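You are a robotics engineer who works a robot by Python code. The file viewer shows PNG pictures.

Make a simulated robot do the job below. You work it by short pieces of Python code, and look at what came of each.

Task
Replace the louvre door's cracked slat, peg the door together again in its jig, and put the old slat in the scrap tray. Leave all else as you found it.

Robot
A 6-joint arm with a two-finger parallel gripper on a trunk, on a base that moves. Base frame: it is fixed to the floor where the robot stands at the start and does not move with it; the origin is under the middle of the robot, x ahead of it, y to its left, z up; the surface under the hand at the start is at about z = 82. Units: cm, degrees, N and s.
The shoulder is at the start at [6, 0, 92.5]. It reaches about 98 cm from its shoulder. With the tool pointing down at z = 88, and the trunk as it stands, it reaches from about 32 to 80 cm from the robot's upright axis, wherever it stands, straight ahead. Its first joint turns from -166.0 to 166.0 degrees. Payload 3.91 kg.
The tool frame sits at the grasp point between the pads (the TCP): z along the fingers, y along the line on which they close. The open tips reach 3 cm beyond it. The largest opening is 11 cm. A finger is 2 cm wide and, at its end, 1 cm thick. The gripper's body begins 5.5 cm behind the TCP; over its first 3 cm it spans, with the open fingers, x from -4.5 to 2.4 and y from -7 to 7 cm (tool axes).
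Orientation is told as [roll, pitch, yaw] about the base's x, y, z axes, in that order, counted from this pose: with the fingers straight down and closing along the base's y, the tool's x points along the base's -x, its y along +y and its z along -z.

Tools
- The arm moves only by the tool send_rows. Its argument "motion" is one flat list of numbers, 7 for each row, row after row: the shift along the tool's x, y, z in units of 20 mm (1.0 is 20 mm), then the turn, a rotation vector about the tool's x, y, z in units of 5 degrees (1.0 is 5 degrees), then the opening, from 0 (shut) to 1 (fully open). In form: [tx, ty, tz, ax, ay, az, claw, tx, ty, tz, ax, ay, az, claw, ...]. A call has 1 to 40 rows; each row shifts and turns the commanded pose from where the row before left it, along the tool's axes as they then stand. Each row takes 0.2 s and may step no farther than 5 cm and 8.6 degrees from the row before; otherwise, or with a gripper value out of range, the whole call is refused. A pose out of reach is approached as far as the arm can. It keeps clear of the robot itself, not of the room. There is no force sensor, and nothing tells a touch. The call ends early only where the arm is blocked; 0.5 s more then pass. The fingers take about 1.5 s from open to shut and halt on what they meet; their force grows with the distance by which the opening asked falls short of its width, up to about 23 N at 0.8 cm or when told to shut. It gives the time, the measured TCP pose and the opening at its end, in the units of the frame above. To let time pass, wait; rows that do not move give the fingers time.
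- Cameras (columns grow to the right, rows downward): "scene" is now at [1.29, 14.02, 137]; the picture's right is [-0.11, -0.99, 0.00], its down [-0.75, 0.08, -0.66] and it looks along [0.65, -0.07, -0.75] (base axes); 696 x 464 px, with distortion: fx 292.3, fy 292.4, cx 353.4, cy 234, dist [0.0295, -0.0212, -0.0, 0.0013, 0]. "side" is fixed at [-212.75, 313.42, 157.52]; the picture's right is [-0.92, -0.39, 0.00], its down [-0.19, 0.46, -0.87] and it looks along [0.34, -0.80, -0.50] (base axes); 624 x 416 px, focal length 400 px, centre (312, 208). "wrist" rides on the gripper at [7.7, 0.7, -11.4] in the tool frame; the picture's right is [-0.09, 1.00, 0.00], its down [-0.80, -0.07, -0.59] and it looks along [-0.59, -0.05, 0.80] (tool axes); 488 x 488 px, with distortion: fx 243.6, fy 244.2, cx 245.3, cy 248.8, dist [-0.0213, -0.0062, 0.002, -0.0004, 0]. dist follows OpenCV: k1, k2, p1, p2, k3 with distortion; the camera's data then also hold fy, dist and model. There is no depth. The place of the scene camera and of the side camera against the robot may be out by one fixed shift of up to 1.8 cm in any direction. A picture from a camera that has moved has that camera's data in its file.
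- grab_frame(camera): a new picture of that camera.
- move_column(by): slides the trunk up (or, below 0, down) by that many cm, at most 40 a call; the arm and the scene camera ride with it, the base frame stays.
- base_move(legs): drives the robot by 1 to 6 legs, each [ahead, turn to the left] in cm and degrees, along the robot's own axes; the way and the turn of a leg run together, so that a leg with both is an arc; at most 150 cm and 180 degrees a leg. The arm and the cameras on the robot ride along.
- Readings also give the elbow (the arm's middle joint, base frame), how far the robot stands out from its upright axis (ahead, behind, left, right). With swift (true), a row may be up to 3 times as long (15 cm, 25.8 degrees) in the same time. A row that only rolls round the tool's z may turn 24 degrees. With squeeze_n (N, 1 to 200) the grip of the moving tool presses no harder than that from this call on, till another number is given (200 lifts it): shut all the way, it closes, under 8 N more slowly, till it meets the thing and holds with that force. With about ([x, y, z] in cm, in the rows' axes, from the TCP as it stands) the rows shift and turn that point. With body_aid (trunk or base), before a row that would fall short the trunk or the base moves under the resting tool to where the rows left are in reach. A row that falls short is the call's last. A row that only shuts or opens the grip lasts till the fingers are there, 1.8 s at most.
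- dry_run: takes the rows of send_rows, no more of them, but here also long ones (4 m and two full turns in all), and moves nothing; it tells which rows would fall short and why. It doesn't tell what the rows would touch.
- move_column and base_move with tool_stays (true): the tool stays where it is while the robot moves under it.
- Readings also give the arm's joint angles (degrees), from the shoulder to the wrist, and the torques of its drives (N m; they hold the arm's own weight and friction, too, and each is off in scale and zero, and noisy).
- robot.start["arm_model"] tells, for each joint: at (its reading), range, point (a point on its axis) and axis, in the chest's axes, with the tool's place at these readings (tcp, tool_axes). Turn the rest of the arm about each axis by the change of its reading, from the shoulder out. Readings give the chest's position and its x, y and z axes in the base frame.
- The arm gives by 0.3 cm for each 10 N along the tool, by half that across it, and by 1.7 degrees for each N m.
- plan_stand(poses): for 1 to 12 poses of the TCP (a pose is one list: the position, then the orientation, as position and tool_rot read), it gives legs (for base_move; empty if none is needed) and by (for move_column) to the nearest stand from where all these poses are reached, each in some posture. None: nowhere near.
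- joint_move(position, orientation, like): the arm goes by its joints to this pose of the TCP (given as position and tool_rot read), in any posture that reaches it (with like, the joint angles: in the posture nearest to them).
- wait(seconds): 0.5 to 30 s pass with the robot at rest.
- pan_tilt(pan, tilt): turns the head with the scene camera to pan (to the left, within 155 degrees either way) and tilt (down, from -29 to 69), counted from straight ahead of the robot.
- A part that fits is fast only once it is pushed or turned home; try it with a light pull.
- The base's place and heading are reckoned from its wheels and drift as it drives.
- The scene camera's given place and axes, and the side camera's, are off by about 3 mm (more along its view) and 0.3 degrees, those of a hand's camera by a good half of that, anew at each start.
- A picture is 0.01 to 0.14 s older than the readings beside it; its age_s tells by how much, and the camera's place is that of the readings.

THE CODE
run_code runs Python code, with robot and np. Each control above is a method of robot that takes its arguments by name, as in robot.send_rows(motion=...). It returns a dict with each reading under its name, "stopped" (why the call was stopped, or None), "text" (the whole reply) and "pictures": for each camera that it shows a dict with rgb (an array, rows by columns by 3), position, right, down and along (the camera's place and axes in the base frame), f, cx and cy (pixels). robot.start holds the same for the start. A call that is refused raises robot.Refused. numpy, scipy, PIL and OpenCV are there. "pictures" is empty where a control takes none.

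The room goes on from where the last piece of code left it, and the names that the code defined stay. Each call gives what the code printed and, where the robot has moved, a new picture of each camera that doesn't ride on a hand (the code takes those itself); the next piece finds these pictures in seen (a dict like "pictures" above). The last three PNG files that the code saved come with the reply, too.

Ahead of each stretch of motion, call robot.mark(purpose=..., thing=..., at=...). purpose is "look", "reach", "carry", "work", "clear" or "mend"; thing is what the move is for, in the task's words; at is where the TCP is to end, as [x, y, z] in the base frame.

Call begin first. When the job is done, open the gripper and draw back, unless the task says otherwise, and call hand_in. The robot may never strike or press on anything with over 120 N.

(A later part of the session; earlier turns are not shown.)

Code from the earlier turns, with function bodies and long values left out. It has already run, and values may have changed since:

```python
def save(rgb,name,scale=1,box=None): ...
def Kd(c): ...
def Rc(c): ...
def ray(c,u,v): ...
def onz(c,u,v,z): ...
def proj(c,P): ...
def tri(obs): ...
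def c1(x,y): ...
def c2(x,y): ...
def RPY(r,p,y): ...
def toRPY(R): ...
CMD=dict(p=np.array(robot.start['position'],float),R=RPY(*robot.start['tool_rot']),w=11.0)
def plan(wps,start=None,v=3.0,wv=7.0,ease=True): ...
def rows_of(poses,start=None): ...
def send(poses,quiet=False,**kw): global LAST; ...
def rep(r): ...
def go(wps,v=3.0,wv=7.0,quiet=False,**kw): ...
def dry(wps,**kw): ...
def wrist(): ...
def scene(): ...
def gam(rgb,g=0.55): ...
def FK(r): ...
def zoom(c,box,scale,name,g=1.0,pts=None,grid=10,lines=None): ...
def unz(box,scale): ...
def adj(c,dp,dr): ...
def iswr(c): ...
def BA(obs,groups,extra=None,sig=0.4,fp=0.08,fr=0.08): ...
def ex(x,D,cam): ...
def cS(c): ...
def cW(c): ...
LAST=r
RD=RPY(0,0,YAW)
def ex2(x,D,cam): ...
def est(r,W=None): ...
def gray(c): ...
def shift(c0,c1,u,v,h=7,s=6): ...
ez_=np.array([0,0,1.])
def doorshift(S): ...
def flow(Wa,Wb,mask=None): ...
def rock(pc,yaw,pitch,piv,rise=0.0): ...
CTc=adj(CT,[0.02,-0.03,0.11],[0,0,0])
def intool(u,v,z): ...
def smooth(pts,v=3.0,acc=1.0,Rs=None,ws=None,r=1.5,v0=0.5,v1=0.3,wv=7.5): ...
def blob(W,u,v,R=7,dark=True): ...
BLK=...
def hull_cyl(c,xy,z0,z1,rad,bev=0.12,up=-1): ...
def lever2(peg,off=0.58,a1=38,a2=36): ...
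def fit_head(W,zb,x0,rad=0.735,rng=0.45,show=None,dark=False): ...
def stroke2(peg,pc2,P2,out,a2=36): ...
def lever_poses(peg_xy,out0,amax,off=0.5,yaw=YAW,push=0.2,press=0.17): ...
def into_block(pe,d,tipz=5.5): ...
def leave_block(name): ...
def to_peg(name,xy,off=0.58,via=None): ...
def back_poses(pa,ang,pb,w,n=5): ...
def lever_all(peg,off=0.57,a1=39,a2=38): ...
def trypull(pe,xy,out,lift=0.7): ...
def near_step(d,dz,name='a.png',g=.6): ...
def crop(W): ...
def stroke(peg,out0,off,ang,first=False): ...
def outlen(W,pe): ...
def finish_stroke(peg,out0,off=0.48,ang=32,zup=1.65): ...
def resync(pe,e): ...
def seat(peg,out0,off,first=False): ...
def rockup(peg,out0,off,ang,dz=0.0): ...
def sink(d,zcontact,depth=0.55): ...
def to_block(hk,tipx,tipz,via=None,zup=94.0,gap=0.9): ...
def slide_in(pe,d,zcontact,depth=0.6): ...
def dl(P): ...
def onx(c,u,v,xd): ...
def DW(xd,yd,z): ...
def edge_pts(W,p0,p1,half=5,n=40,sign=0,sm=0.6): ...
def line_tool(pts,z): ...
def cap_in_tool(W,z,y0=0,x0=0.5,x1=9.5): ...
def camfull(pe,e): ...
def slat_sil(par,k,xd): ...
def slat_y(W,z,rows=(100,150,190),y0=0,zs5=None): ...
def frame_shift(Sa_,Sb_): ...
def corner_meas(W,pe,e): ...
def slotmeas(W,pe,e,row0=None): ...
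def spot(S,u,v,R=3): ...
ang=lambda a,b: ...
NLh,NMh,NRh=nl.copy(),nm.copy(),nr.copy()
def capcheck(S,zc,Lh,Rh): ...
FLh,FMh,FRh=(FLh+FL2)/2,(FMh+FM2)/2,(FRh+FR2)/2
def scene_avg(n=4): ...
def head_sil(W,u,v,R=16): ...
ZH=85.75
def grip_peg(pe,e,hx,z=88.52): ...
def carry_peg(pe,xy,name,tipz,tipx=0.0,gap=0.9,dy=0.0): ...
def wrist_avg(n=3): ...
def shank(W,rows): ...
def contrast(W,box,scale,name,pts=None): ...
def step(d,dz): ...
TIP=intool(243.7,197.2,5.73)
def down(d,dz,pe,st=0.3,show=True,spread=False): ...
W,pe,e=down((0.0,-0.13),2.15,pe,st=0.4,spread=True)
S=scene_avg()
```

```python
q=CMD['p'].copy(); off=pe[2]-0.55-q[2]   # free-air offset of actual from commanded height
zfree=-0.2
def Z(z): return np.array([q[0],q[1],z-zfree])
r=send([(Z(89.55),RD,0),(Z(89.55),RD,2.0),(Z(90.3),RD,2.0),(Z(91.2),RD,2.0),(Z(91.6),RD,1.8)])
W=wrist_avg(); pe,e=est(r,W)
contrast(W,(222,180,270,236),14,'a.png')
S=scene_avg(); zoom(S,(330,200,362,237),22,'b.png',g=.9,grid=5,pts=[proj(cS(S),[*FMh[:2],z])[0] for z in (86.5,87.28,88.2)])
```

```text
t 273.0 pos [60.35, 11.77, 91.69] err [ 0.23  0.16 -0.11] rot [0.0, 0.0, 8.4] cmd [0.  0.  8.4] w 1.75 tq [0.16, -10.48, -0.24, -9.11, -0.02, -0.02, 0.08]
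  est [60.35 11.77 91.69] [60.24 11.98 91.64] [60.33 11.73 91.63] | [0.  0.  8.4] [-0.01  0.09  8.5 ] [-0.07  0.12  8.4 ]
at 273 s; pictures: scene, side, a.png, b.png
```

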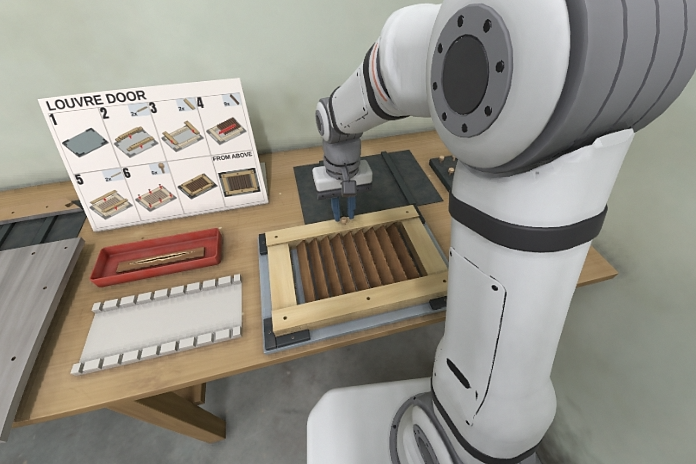

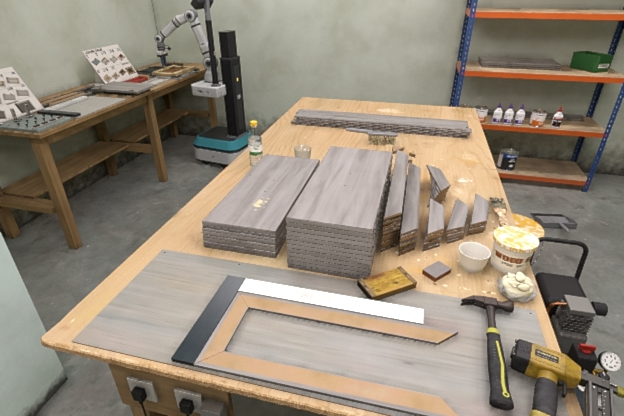

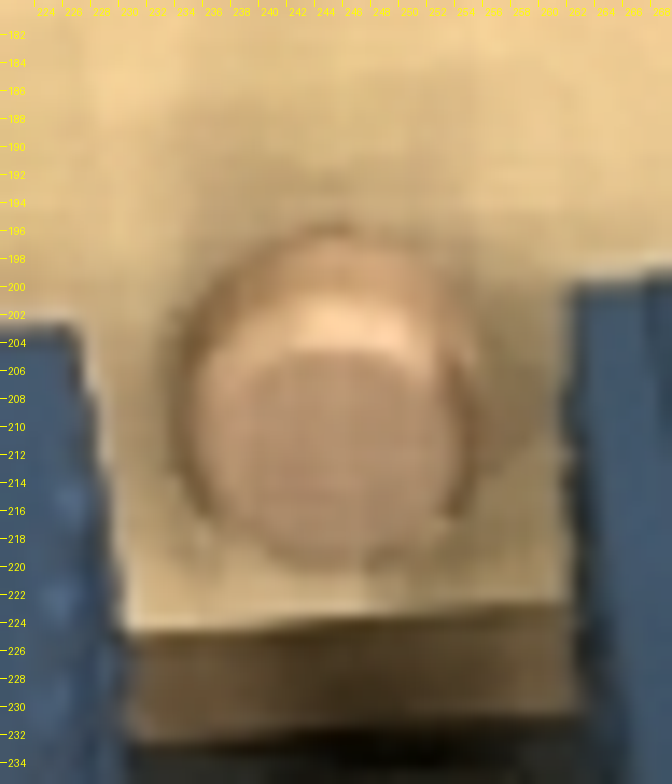

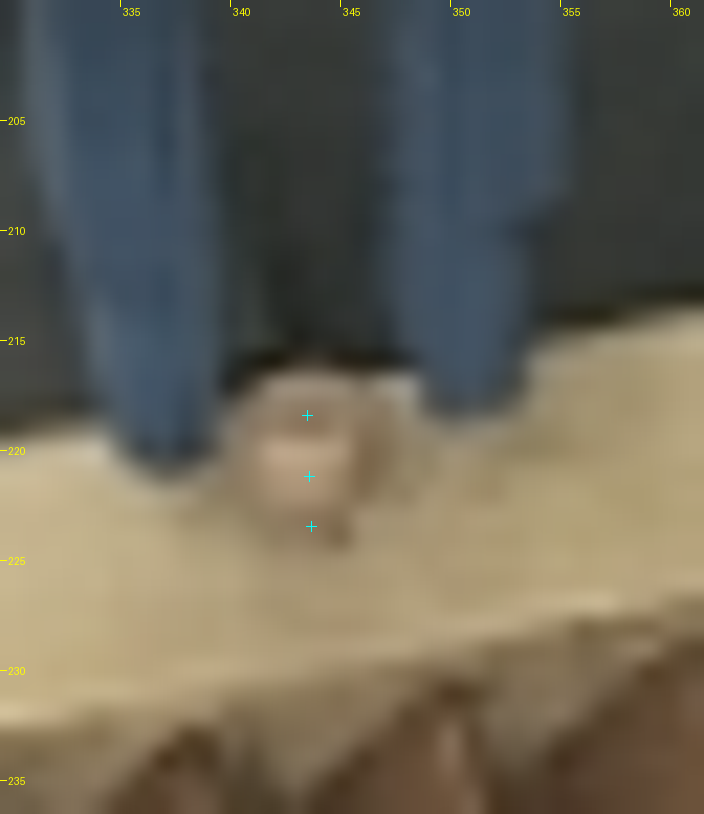

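```python
print(intool(245,212.3,3.35))
q=CMD['p']+RD@[0,-0.04,0]; off=pe[2]-CMD['p'][2]
zs_=[91.3,90.9,90.5,90.1,89.75,89.45]
r=send([(q,RD,0)]+[(np.array([q[0],q[1],z-off]),RD,0) for z in zs_])
W=wrist_avg(); pe,e=est(r,W)
contrast(W,(222,180,270,236),14,'a.png')
S=scene_avg(); zoom(S,(330,200,362,237),22,'b.png',g=.9,grid=5,pts=[proj(cS(S),[*FMh[:2],z])[0] for z in (86.5,87.28,88.2)])
```

```text
[ 0.02 -0.06  3.35]
t 274.9 pos [60.28, 11.68, 90.36] err [0.15 0.11 0.77] rot [-0.1, -0.3, 8.3] cmd [0.  0.  8.4] w 0.02 tq [-0.92, -2.92, -0.35, -1.16, 0.63, -0.51, 0.08]
  est [60.28 11.68 90.36] [60.26 11.83 90.3 ] [60.36 11.7  90.36] | [-0.1 -0.3  8.3] [-0.22 -0.14  8.48] [-0.05 -0.18  8.39]
at 275 s; pictures: scene, side, a.png, b.png
```

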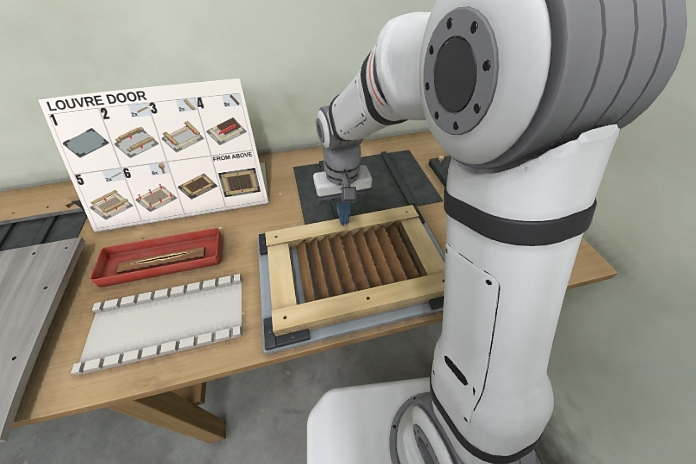

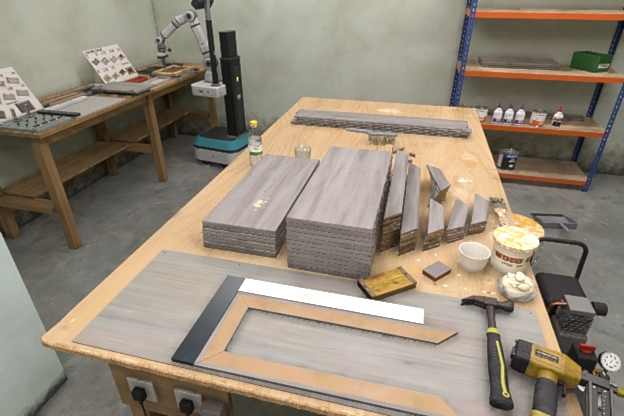

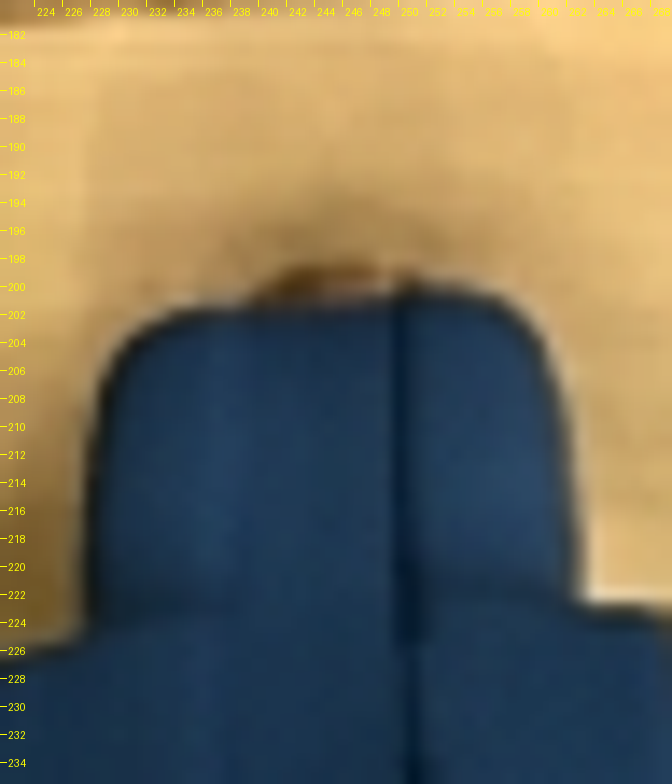

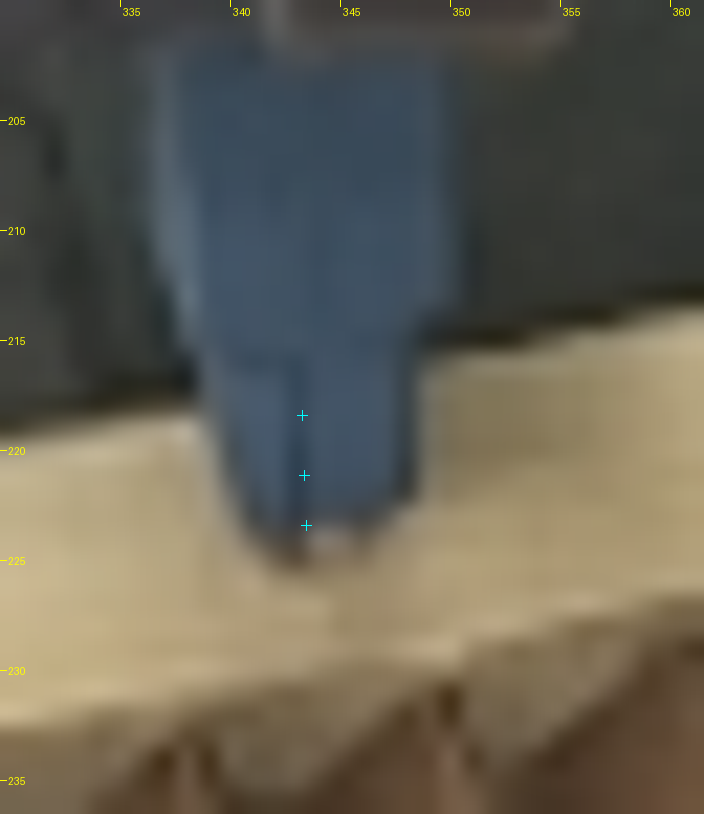

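```python
Wa=W; q=CMD['p'].copy()
r=send([(q-0.3*ez_,RD,0),(q-0.55*ez_,RD,0)])
W=wrist_avg(); p2,e2=est(r,W); print(p2[2]-pe[2])
for uv in ((200,178),(290,172),(245,120),(120,190),(400,160),(20,225),(470,190)): print(uv,shift(Wa,W,*uv,h=8,s=3))
save(gam(W['rgb'],.9),'a.png',2)
```

```text
t 275.6 pos [60.25, 11.65, 90.34] err [0.12 0.08 1.3 ] rot [-0.1, -0.6, 8.5] cmd [0.  0.  8.4] w 0.02 tq [-1.1, 1.42, -0.05, 4.62, 0.91, -0.29, 0.08]
  est [60.25 11.65 90.34] [60.31 11.83 90.26] [60.15 11.65 90.34] | [-0.1 -0.6  8.5] [-0.17 -0.53  8.49] [-0.   -0.54  8.34]
-0.028351291879516793
(200, 178) (array([0.5 , 0.12]), 1.0)
(290, 172) (array([0.38, 0.12]), 1.0)
(245, 120) (array([ 0.12, -0.25]), 1.0)
(120, 190) (array([0.5 , 0.12]), 1.0)
(400, 160) (array([0.5, 0. ]), 1.0)
(20, 225) (array([-0.5 ,  0.12]), 0.96)
(470, 190) (array([0.25, 0.  ]), 1.0)
at 276 s; pictures: scene, side, a.png
```

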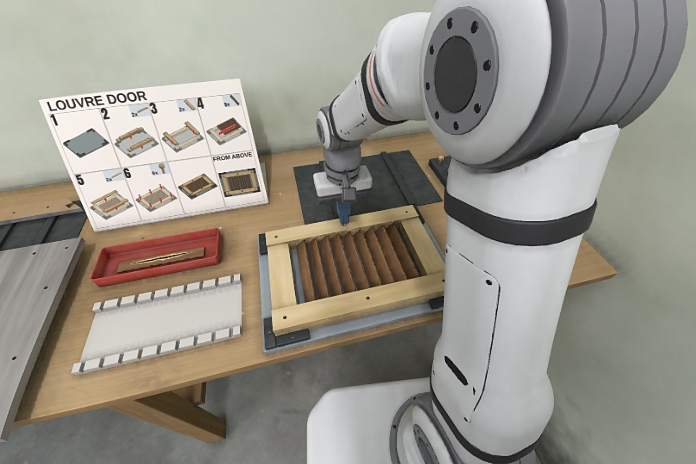

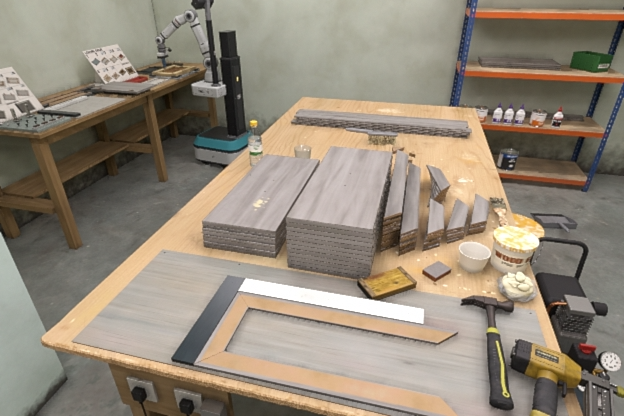

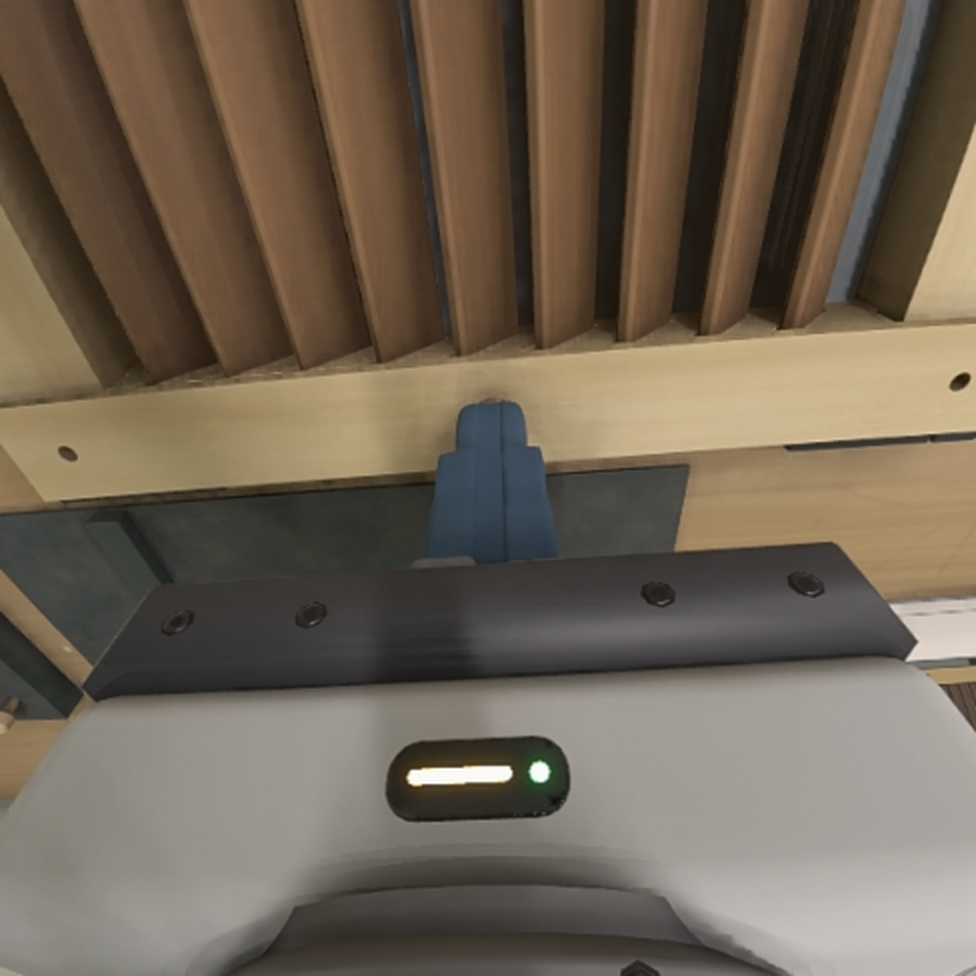

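```python
def pull_check(xy,off,lift=0.35,unload=True):
    Zq=lambda z:np.array([xy[0],xy[1],z-off])
    ps=[(Zq(90.1),RD,0),(Zq(90.65),RD,0),(Zq(90.65),RD,2.1),(Zq(90.1),RD,2.1),(Zq(89.68),RD,2.1),(Zq(89.68),RD,0)]
    r=send(ps,quiet=True); Wa=wrist_avg(); pa,_=est(r,Wa); Sa=scene_avg(2); ta=r['joint torques']
    r=send([(Zq(89.68+lift*.5),RD,0),(Zq(89.68+lift),RD,0)]); Wb=wrist_avg(); pb,_=est(r,Wb); Sb=scene_avg(2)
    print('hand rose',round(pb[2]-pa[2],2),'torque change',np.round(np.array(r['joint torques'])-ta,1))
    print('head in hand',shift(Wa,Wb,245,216,h=7,s=4),' cap vs hand',[shift(Wa,Wb,u,v,h=8,s=4)[0] for u,v in ((200,184),(290,178))])
    im=np.hstack([gam(w_['rgb'][165:250,205:285],.8) for w_ in (Wa,Wb)]); save(im,'a.png',7)
    return Zq,Sa,Sb
Zq,Sa,Sb=pull_check(q[:2],off)
for n,P in dict(FL=FLh,FR=FRh,NL=NLh,NM=NMh).items(): print(n,shift(Sa,Sb,*proj(cS(Sa),[*P[:2],86.5])[0],h=5,s=3))
```

```text
est [60.26 11.75 89.7 ] [60.22 11.93 89.6 ] [60.25 11.72 89.64] | [-0.1  0.3  8.4] [-0.11  0.28  8.46] [-0.03  0.4   8.27]
t 278.8 pos [60.24, 11.87, 89.83] err [ 0.11  0.3  -0.34] rot [-0.3, 0.4, 8.2] cmd [0.  0.  8.4] w 1.36 tq [-0.78, -13.28, -0.34, -11.19, 0.71, -0.19, 0.03]
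  est [60.24 11.87 89.83] [60.23 11.95 89.79] [60.17 11.85 89.72] | [-0.3  0.4  8.2] [-0.28  0.36  8.39] [-0.21  0.55  8.27]
hand rose 0.13 torque change [-0.3 -1.9 -0.2 -2.4  0.3 -0.1 -0. ]
head in hand (array([-0.12,  0.  ]), 0.99)  cap vs hand [array([0., 0.]), array([ 0.12, -0.12])]
FL (array([-0.12, -0.12]), 0.99)
FR (array([ 0. , -0.5]), 0.95)
NL (array([-0.12,  0.12]), 1.0)
NM (array([0., 0.]), 1.0)
at 279 s; pictures: scene, side, a.png
```

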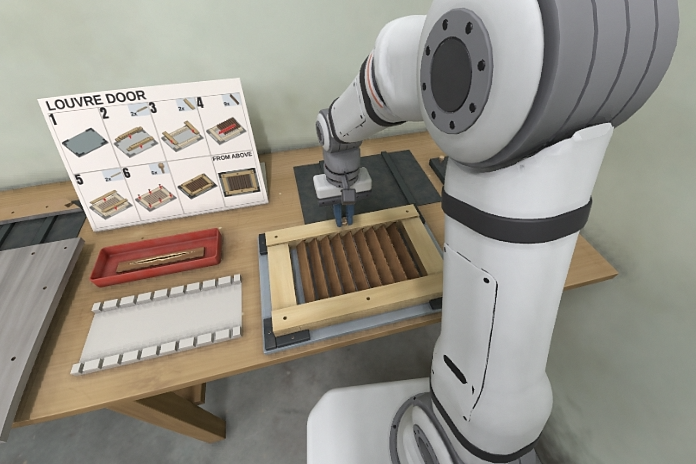

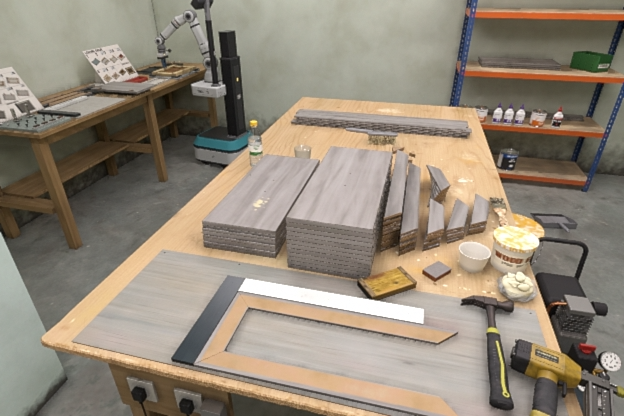

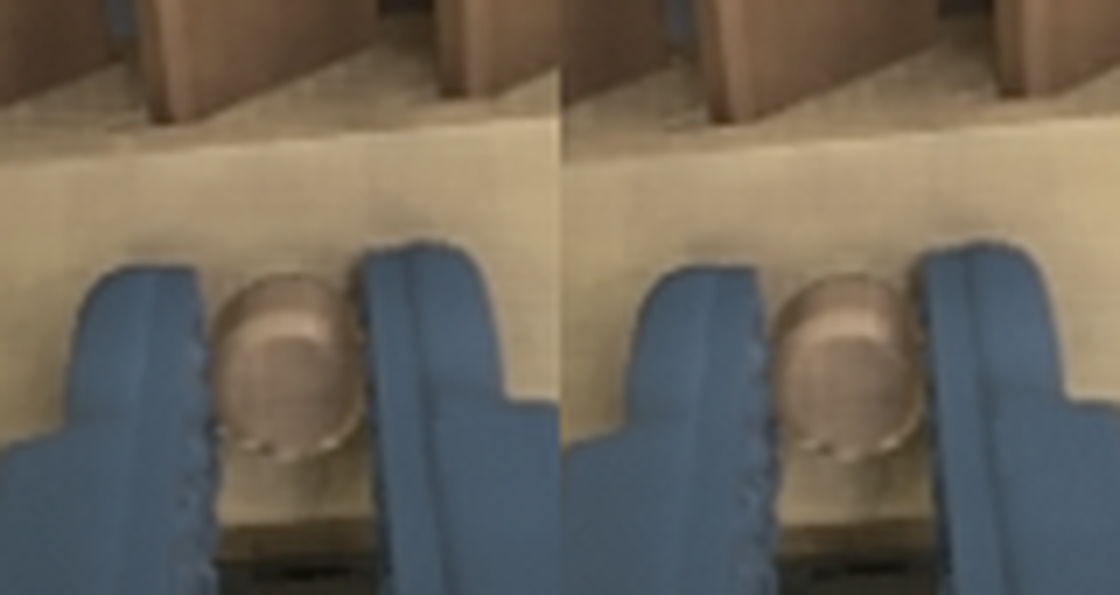

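```python
def next_peg(Zq,hk,z0=89.66):
    robot.mark(purpose='clear',thing='peg',at=[float(v) for v in Zq(91.5)])
    r=send([(Zq(z0),RD,0),(Zq(z0),RD,2.3)],quiet=True)
    p_,e_=est(r); resync(p_,e_)
    tg=np.array([*BLK[hk],90.1])
    robot.mark(purpose='reach',thing='peg',at=[tg[0],tg[1],88.45])
    ps=smooth([CMD['p']+2.8*ez_,tg+2.2*ez_,tg],v=4.4,r=2.0,Rs=(RD,),ws=(2.4,0.0,0.5),v0=.5,v1=.2)
    r=send(ps); W=wrist_avg(2); pe,e=est(r,W)
    uv=proj(camfull(pe,e),[*BLK[hk],ZH])[0]
    uv,sz=head_sil(W,*uv); hx=intool(*uv,pe[2]-ZH); print('head',uv,sz,hx,pe+RPY(*e)@hx)
    zoom(W,(215,175,275,240),12,'a.png',g=.8,grid=5,pts=[uv])
    return W,pe,e,hx
def holes(S,keys):
    c=cS(S); H=dict(FL=FLh,FM=FMh,FR=FRh,NL=NLh,NM=NMh,NR=NRh); out={}
    for k in keys:
        P=onz(c,*spot(S,*proj(c,[*H[k][:2],86.5])[0]),86.5); out[k]=(dl(P)-dl(H[k]))[:2].round(2)
    print('cap hole minus frame hole',out); return out
W,pe,e,hx=next_peg(Zq,'h2')
S=scene_avg(); holes(S,['FL','FR','NL','NM','NR'])
zoom(S,(255,195,475,345),6,'c.png',g=.9,grid=20)
```

```text
est [60.23 11.95 89.66] [60.22 12.07 89.64] | [-0.4  0.   8.3] [-0.38 -0.06  8.41]
t 282.9 pos [73.42, -25.81, 89.8] err [ 0.05 -0.31 -0.3 ] rot [0.3, 0.1, 8.5] cmd [0.  0.  8.4] w 2.37 tq [-0.05, -18.09, -0.27, -9.37, -0.14, -0.08, 0.09]
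  est [ 73.42 -25.81  89.8 ] [ 73.46 -25.64  89.83] [ 73.37 -25.84  89.85] | [0.3 0.1 8.5] [ 0.21 -0.02  8.52] [0.46 0.2  8.4 ]
head [249.72 208.94] (np.float64(21.0), np.float64(24.166666666666668)) [-0.13  0.26  4.08] [ 73.5  -25.46  85.75]
cap hole minus frame hole {'FL': array([-0.05,  0.04]), 'FR': array([0.09, 0.08]), 'NL': array([-0.03, -0.  ]), 'NM': array([-0.03,  0.01]), 'NR': array([-0.05,  0.02])}
at 283 s; pictures: scene, side, a.png, c.png
```

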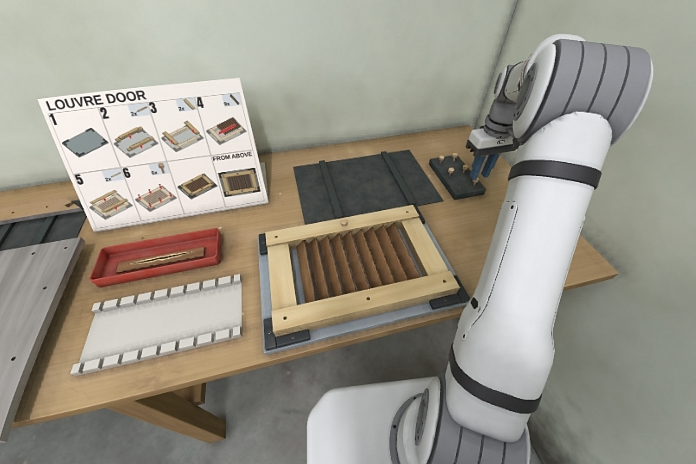

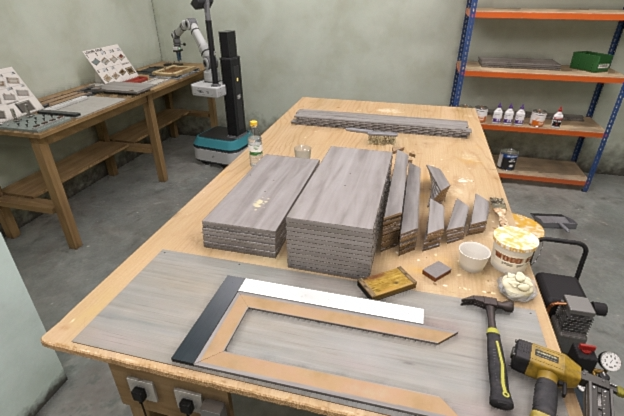

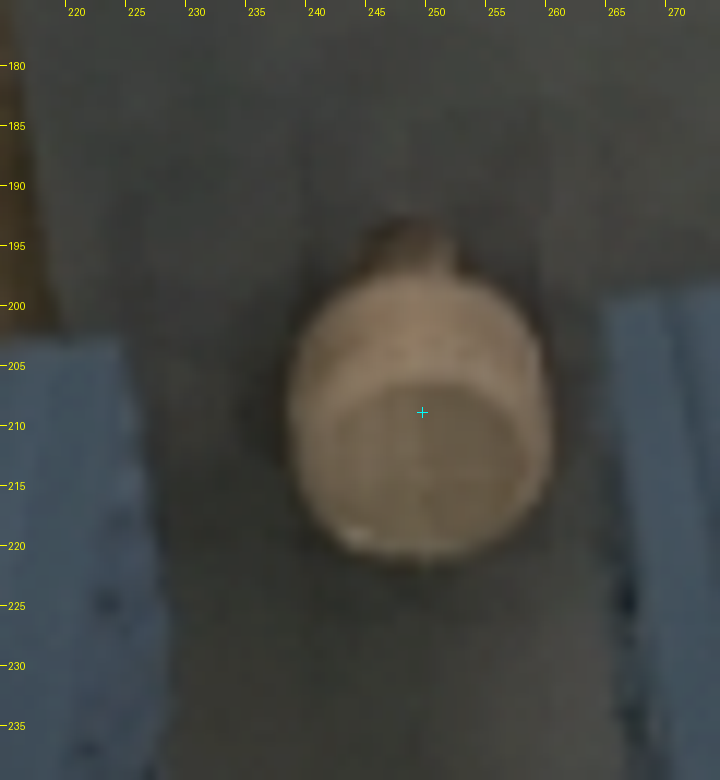

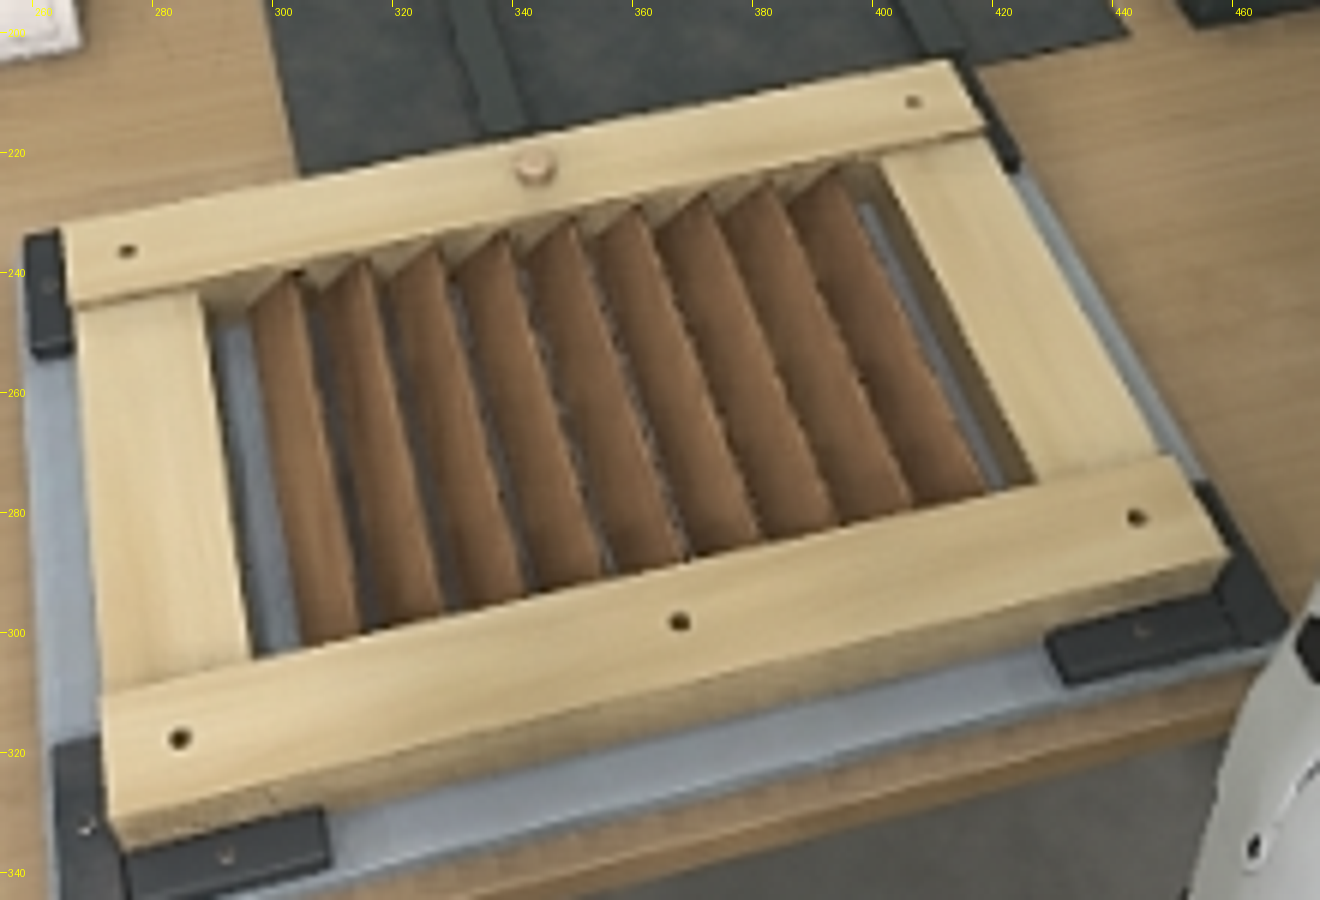

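```python
def grip_peg(pe,e,d,z=88.15,k=0.7):
    q=CMD['p']+RD@[d[0]*k,d[1]*k,0]; q[2]-=pe[2]-z
    r=send(smooth([q],v=1.0,Rs=(RD,),ws=(2.1,0,1),v0=.4,v1=.25),quiet=True)
    W=wrist_avg(2); p2,e2=est(r,W)
    uv,sz=head_sil(W,*proj(CTc,[0,0,p2[2]-ZH])[0],R=17); hx=intool(*uv,p2[2]-ZH); print('head before shutting',uv,hx)
    zoom(W,(220,185,275,245),12,'a.png',g=.7,grid=5,pts=[uv])
    q=CMD['p']+RD@[0,hx[1]*0.6,0] if abs(hx[1])>0.07 else CMD['p']
    r=send([(q,RD,0)]); W=wrist_avg(2); p2,e2=est(r,W)
    zoom(W,(220,185,275,245),12,'b.png',g=.7,grid=5)
    return W,p2,e2
W,pe,e=grip_peg(pe,e,(-0.1,0.22))
```

```text
est [ 73.63 -25.49  88.2 ] [ 73.56 -25.34  88.15] [ 73.47 -25.52  88.11] | [0.3 0.  8.5] [0.26 0.07 8.51] [0.3  0.11 8.37]
head before shutting [245.59 218.23] [ 0.1  -0.01  2.4 ]
t 284.8 pos [73.65, -25.49, 88.17] err [ 0.23 -0.15 -0.25] rot [0.3, 0.1, 8.5] cmd [0.  0.  8.4] w 1.37 tq [0.59, -17.45, 0.06, -9.56, -0.05, 0.02, 0.04]
  est [ 73.65 -25.49  88.17] [ 73.61 -25.36  88.09] [ 73.5  -25.52  88.08] | [0.3 0.1 8.5] [0.26 0.07 8.51] [0.3  0.12 8.37]
at 285 s; pictures: scene, side, a.png, b.png
```

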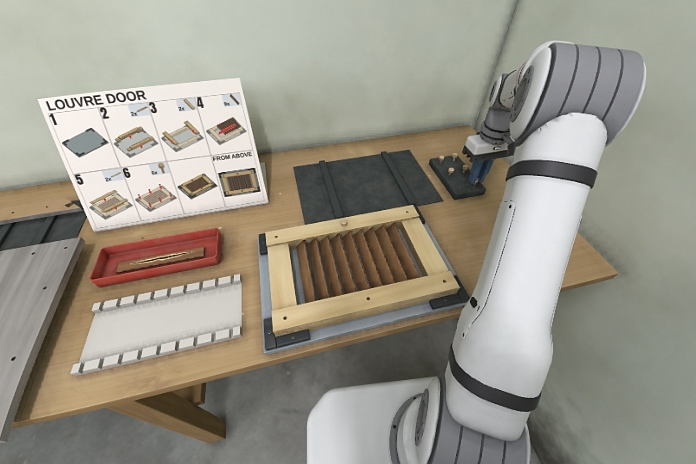

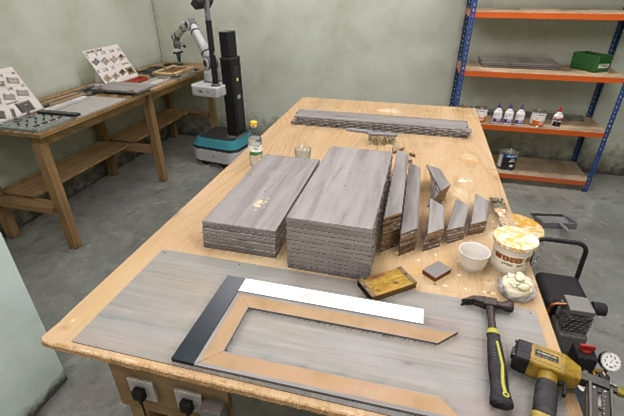

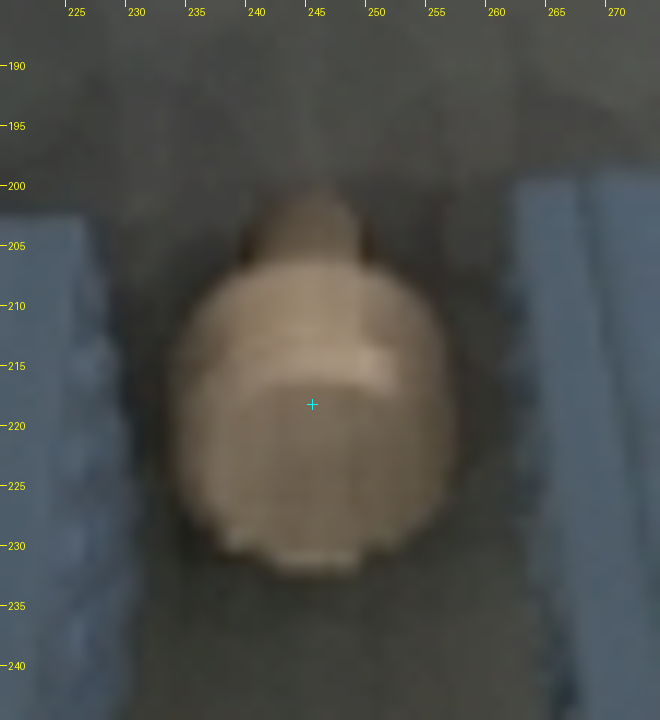

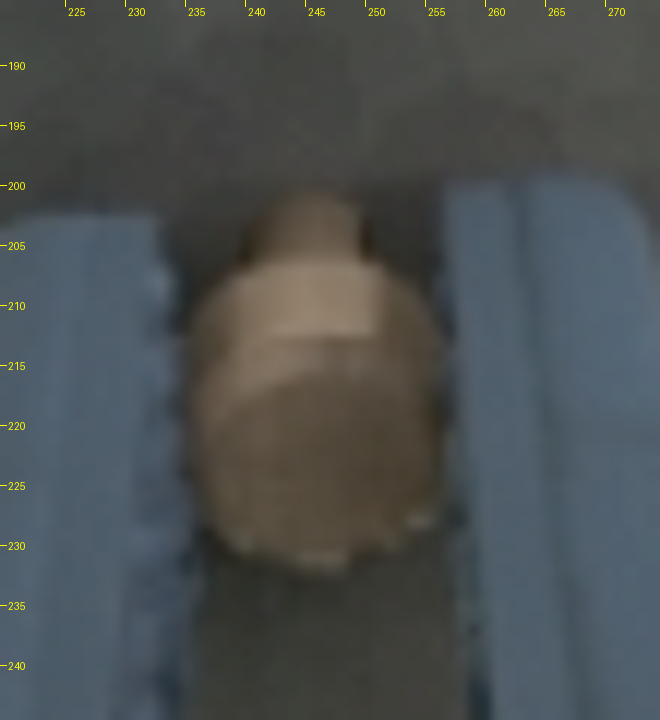

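```python
def look_tip(W,pe,box=(234,182,258,208)):
    contrast(W,box,34,'a.png',pts=[proj(CTc,[0,0,z])[0] for z in (TIPZ,pe[2]-86.5)]); print('gap',round(pe[2]-86.5-TIPZ,2))
TIPZ=5.43
resync(pe,e)
W,pe,e=carry_peg(pe,(40.42,8.92),'peg',TIPZ,tipx=0.2,gap=1.0)
W=wrist_avg(); look_tip(W,pe); print(shank(W,range(196,204)))
```

```text
t 289.1 pos [40.55, 8.94, 93.06] err [-0.07 -0.01  0.13] rot [0.3, 0.1, 8.4] cmd [0.  0.  8.4] w 1.37 tq [-0.16, -3.02, -0.15, -8.74, -0.14, -0.11, 0.08]
  est [40.55  8.94 93.06] [40.54  8.93 93.03] [40.54  8.74 93.07] | [0.3 0.1 8.4] [0.32 0.06 8.37] [0.37 0.18 8.32]
gap 1.12
[(196, np.float64(241.4), np.float64(246.6), np.float64(244.0)), (197, np.float64(241.4), np.float64(246.0), np.float64(243.7)), (198, np.float64(241.2), np.float64(246.2), np.float64(243.7)), (199, np.float64(241.4), np.float64(246.0), np.float64(243.7)), (200, np.float64(241.2), np.float64(246.2), np.float64(243.7)), (201, np.float64(241.2), np.float64(250.8), np.float64(246.0)), (202, np.float64(241.4), np.float64(246.2), np.float64(243.8)), (203, np.float64(237.6), np.float64(246.0), np.float64(241.8))]
at 289 s; pictures: scene, side, a.png
```

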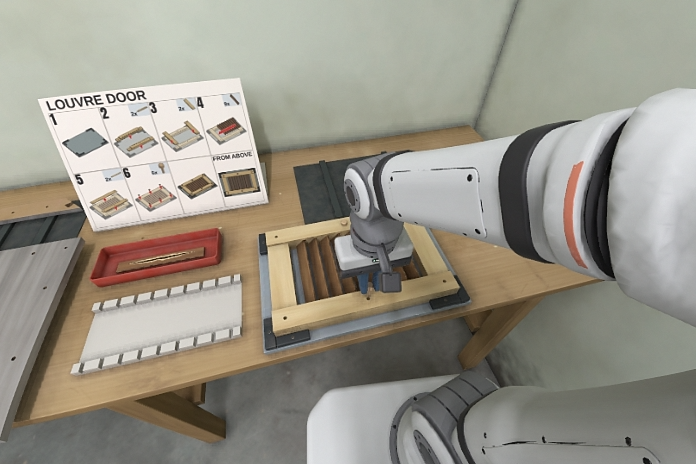

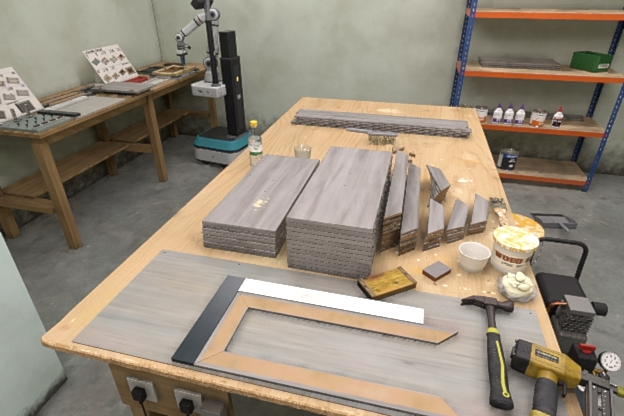

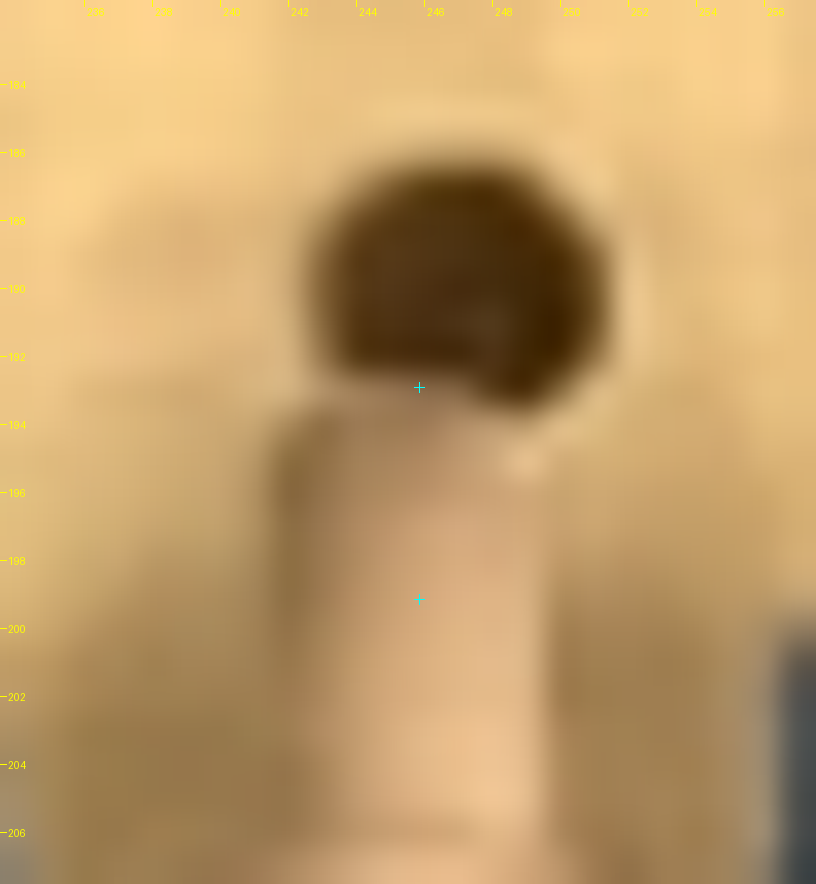

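```python
def aim(tip_px,hole_px,pe):
    global TIP
    TIP=intool(*tip_px,TIPZ); h=intool(*hole_px,pe[2]-86.5); d=(h-TIP)[:2]; print('tip',TIP,'hole',h,'d',d); return d
d=aim((245.4,196.2),(247.0,190.3),pe)
W,pe,e=step(d*0.65,0.8)
```

```text
tip [ 0.24 -0.01  5.43] hole [0.21 0.11 6.55] d [-0.03  0.12]
t 289.8 pos [40.59, 8.84, 92.24] err [-0.04 -0.19  0.11] rot [0.3, 0.0, 8.5] cmd [0.  0.  8.4] w 1.37 tq [0.16, -3.06, -0.37, -8.68, -0.09, -0.1, 0.11]
  est [40.59  8.84 92.24] [40.61  8.95 92.18] [40.65  8.86 92.29] | [0.3 0.  8.5] [0.32 0.06 8.46] [0.43 0.13 8.44]
at 290 s; pictures: scene, side, a.png
```

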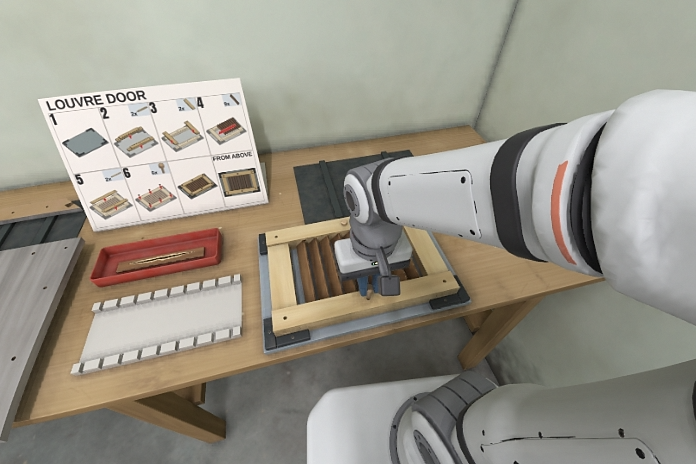

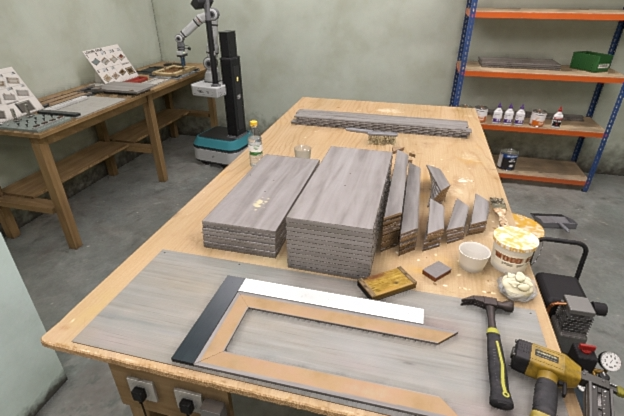

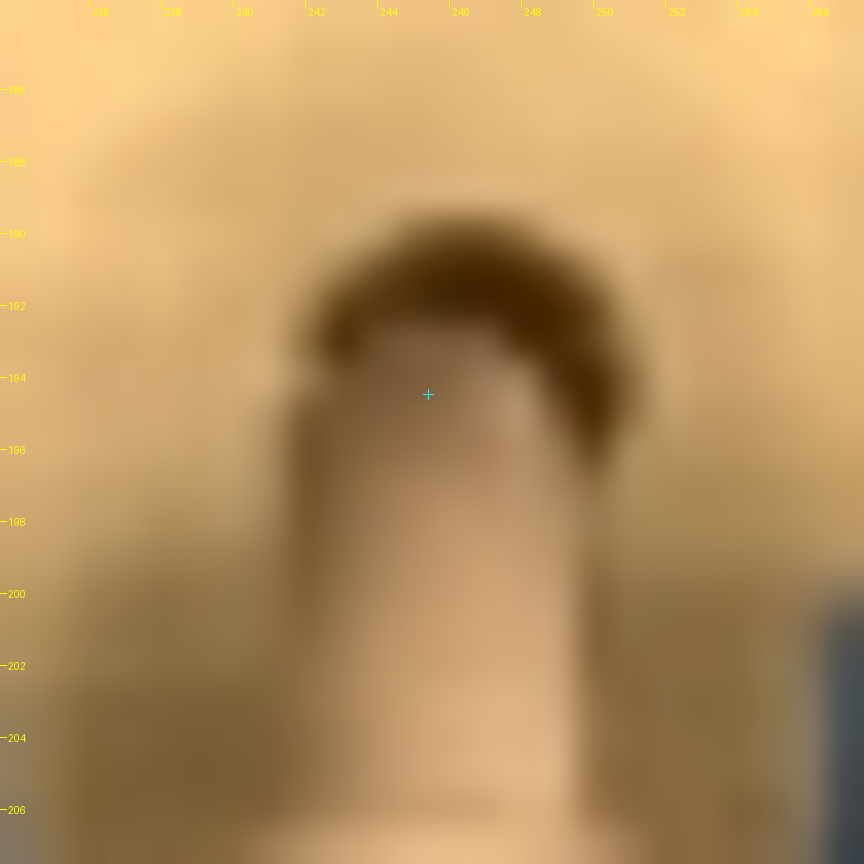

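```python
W,pe,e=down((0.025,0.065),0.75,pe,st=0.25)
```

```text
t 290.8 pos [40.58, 8.96, 91.43] err [-0.01 -0.13  0.05] rot [0.3, 0.1, 8.5] cmd [0.  0.  8.4] w 1.37 tq [0.72, -2.87, -0.25, -8.45, 0.1, -0.06, 0.05]
  est [40.58  8.96 91.43] [40.49  9.08 91.39] [40.47  8.98 91.45] | [0.3 0.1 8.5] [0.31 0.06 8.45] [0.33 0.13 8.36]
sank 0.81 of 0.75  tip depth 0.51
at 291 s; pictures: scene, side, a.png
```

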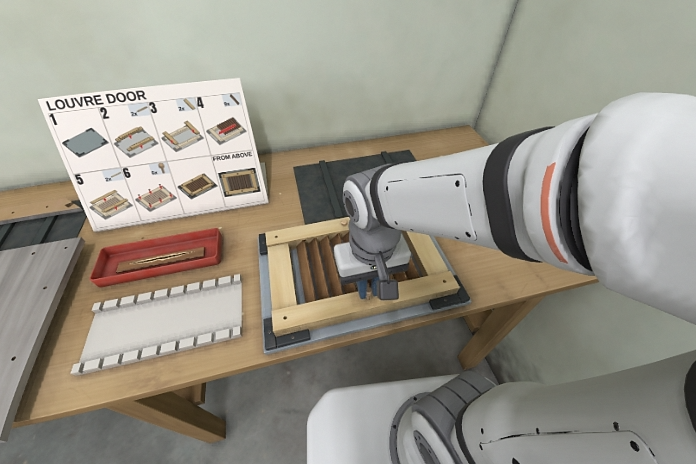

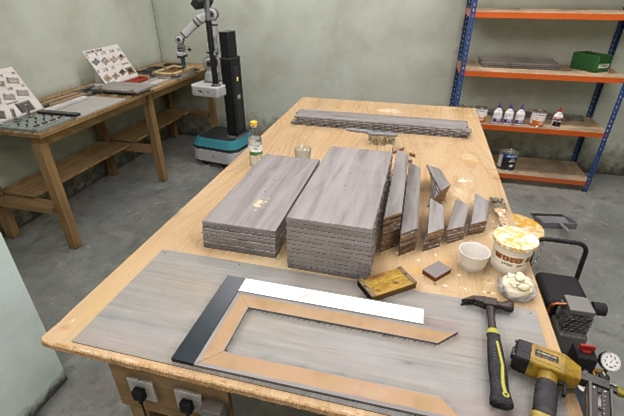

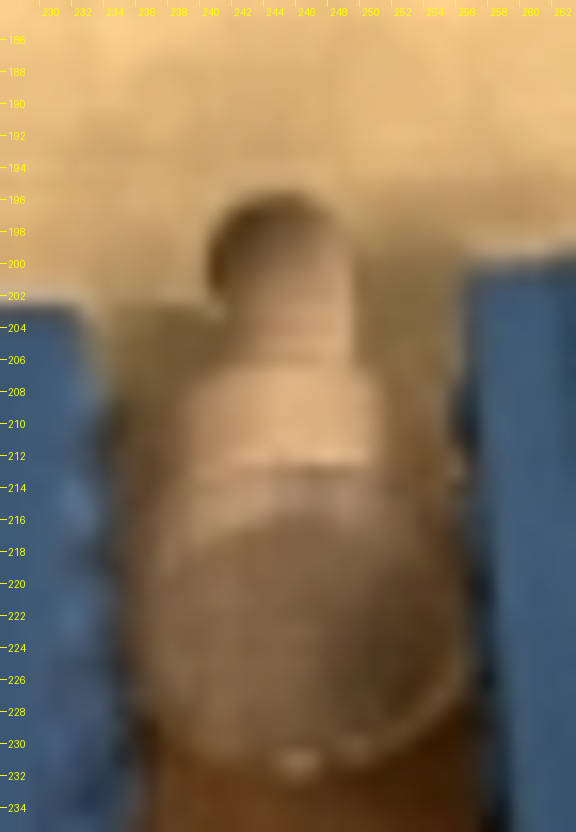

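```python
W,pe,e=down((0.0,-0.03),1.15,pe,st=0.3)
```

```text
t 291.9 pos [40.6, 9.05, 90.58] err [ 0.   -0.01  0.35] rot [-0.1, 0.1, 8.4] cmd [0.  0.  8.4] w 1.37 tq [-0.11, -1.93, -0.11, -6.45, 0.5, -0.32, 0.07]
  est [40.6   9.05 90.58] [40.41  9.18 90.57] [40.58  8.9  90.56] | [-0.1  0.1  8.4] [-0.26  0.14  8.49] [-0.17  0.11  8.42]
sank 0.85 of 1.15  tip depth 1.36
at 292 s; pictures: scene, side, a.png
```

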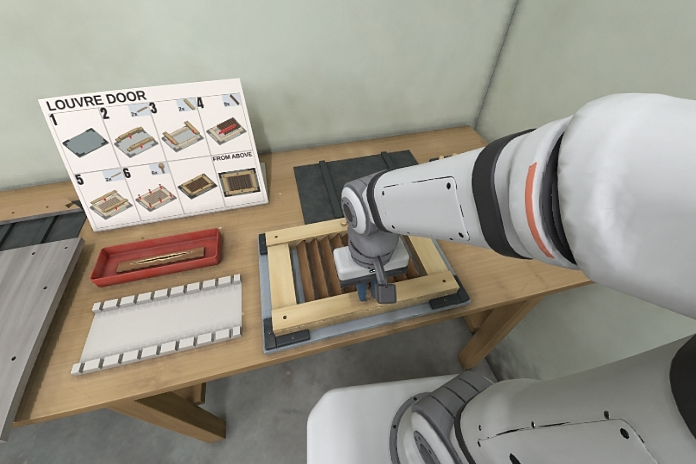

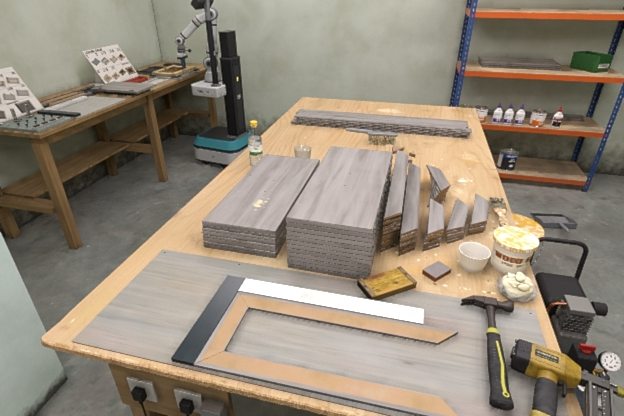

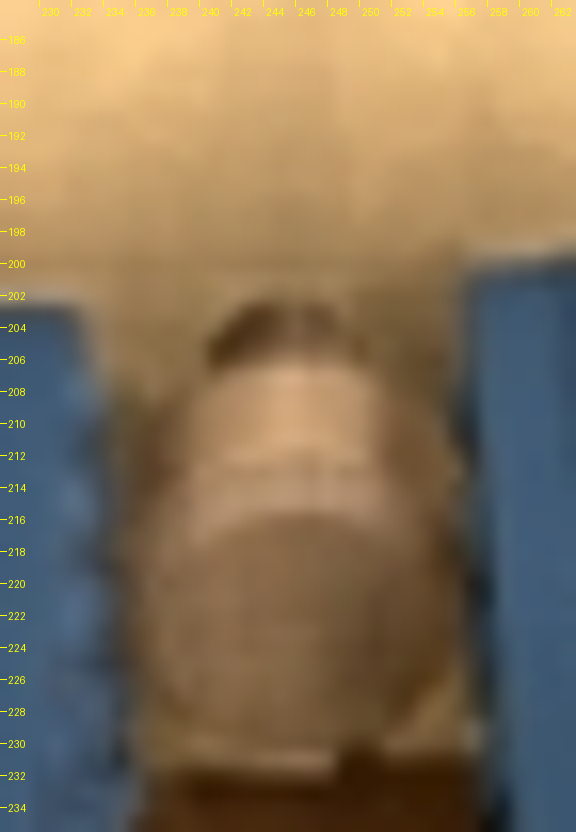

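```python
def press_home(pe,off,headz,d=(0,0),over=1.15):
    robot.mark(purpose='work',thing='peg',at=[float(pe[0]),float(pe[1]),90.3])
    q0=CMD['p'].copy(); q=q0+RD@[d[0],d[1],0]; Zq=lambda z,q=q:np.array([q[0],q[1],z-off])
    top=pe[2]-headz+3+0.4
    ps=[(Zq(pe[2],q0),RD,2.0),(Zq((pe[2]+top)/2),RD,2.0),(Zq(top),RD,1.9)]
    r=send(ps,quiet=True); W=wrist_avg(2); p1,_=est(r,W)
    contrast(W,(222,180,270,236),12,'b.png',pts=proj(CTc,[[0,0,p1[2]-pe[2]+headz]]))
    return Zq,p1,top
def press(Zq,top,over=1.15):
    n=int(np.ceil((top-90.3+over)/0.42))
    r=send([(Zq(top),RD,0)]+[(Zq(z),RD,0) for z in np.linspace(top,90.3-over,n+1)[1:]])
    W=wrist_avg(2); p2,e2=est(r,W); print('tips stop at',round(p2[2]-3,2),'(home 87.3)')
    contrast(W,(222,180,270,236),12,'a.png')
    return W,p2,e2
off=0.08
Zq,p1,top=press_home(pe,off,1.93,d=(0.08,-0.05))
```

```text
est [40.54  8.84 91.95] [40.44  9.06 92.04] [40.43  8.8  91.93] | [-0.1  0.   8.4] [-0.23 -0.06  8.48] [-0.16  0.13  8.36]
at 293 s; pictures: scene, side, b.png
```

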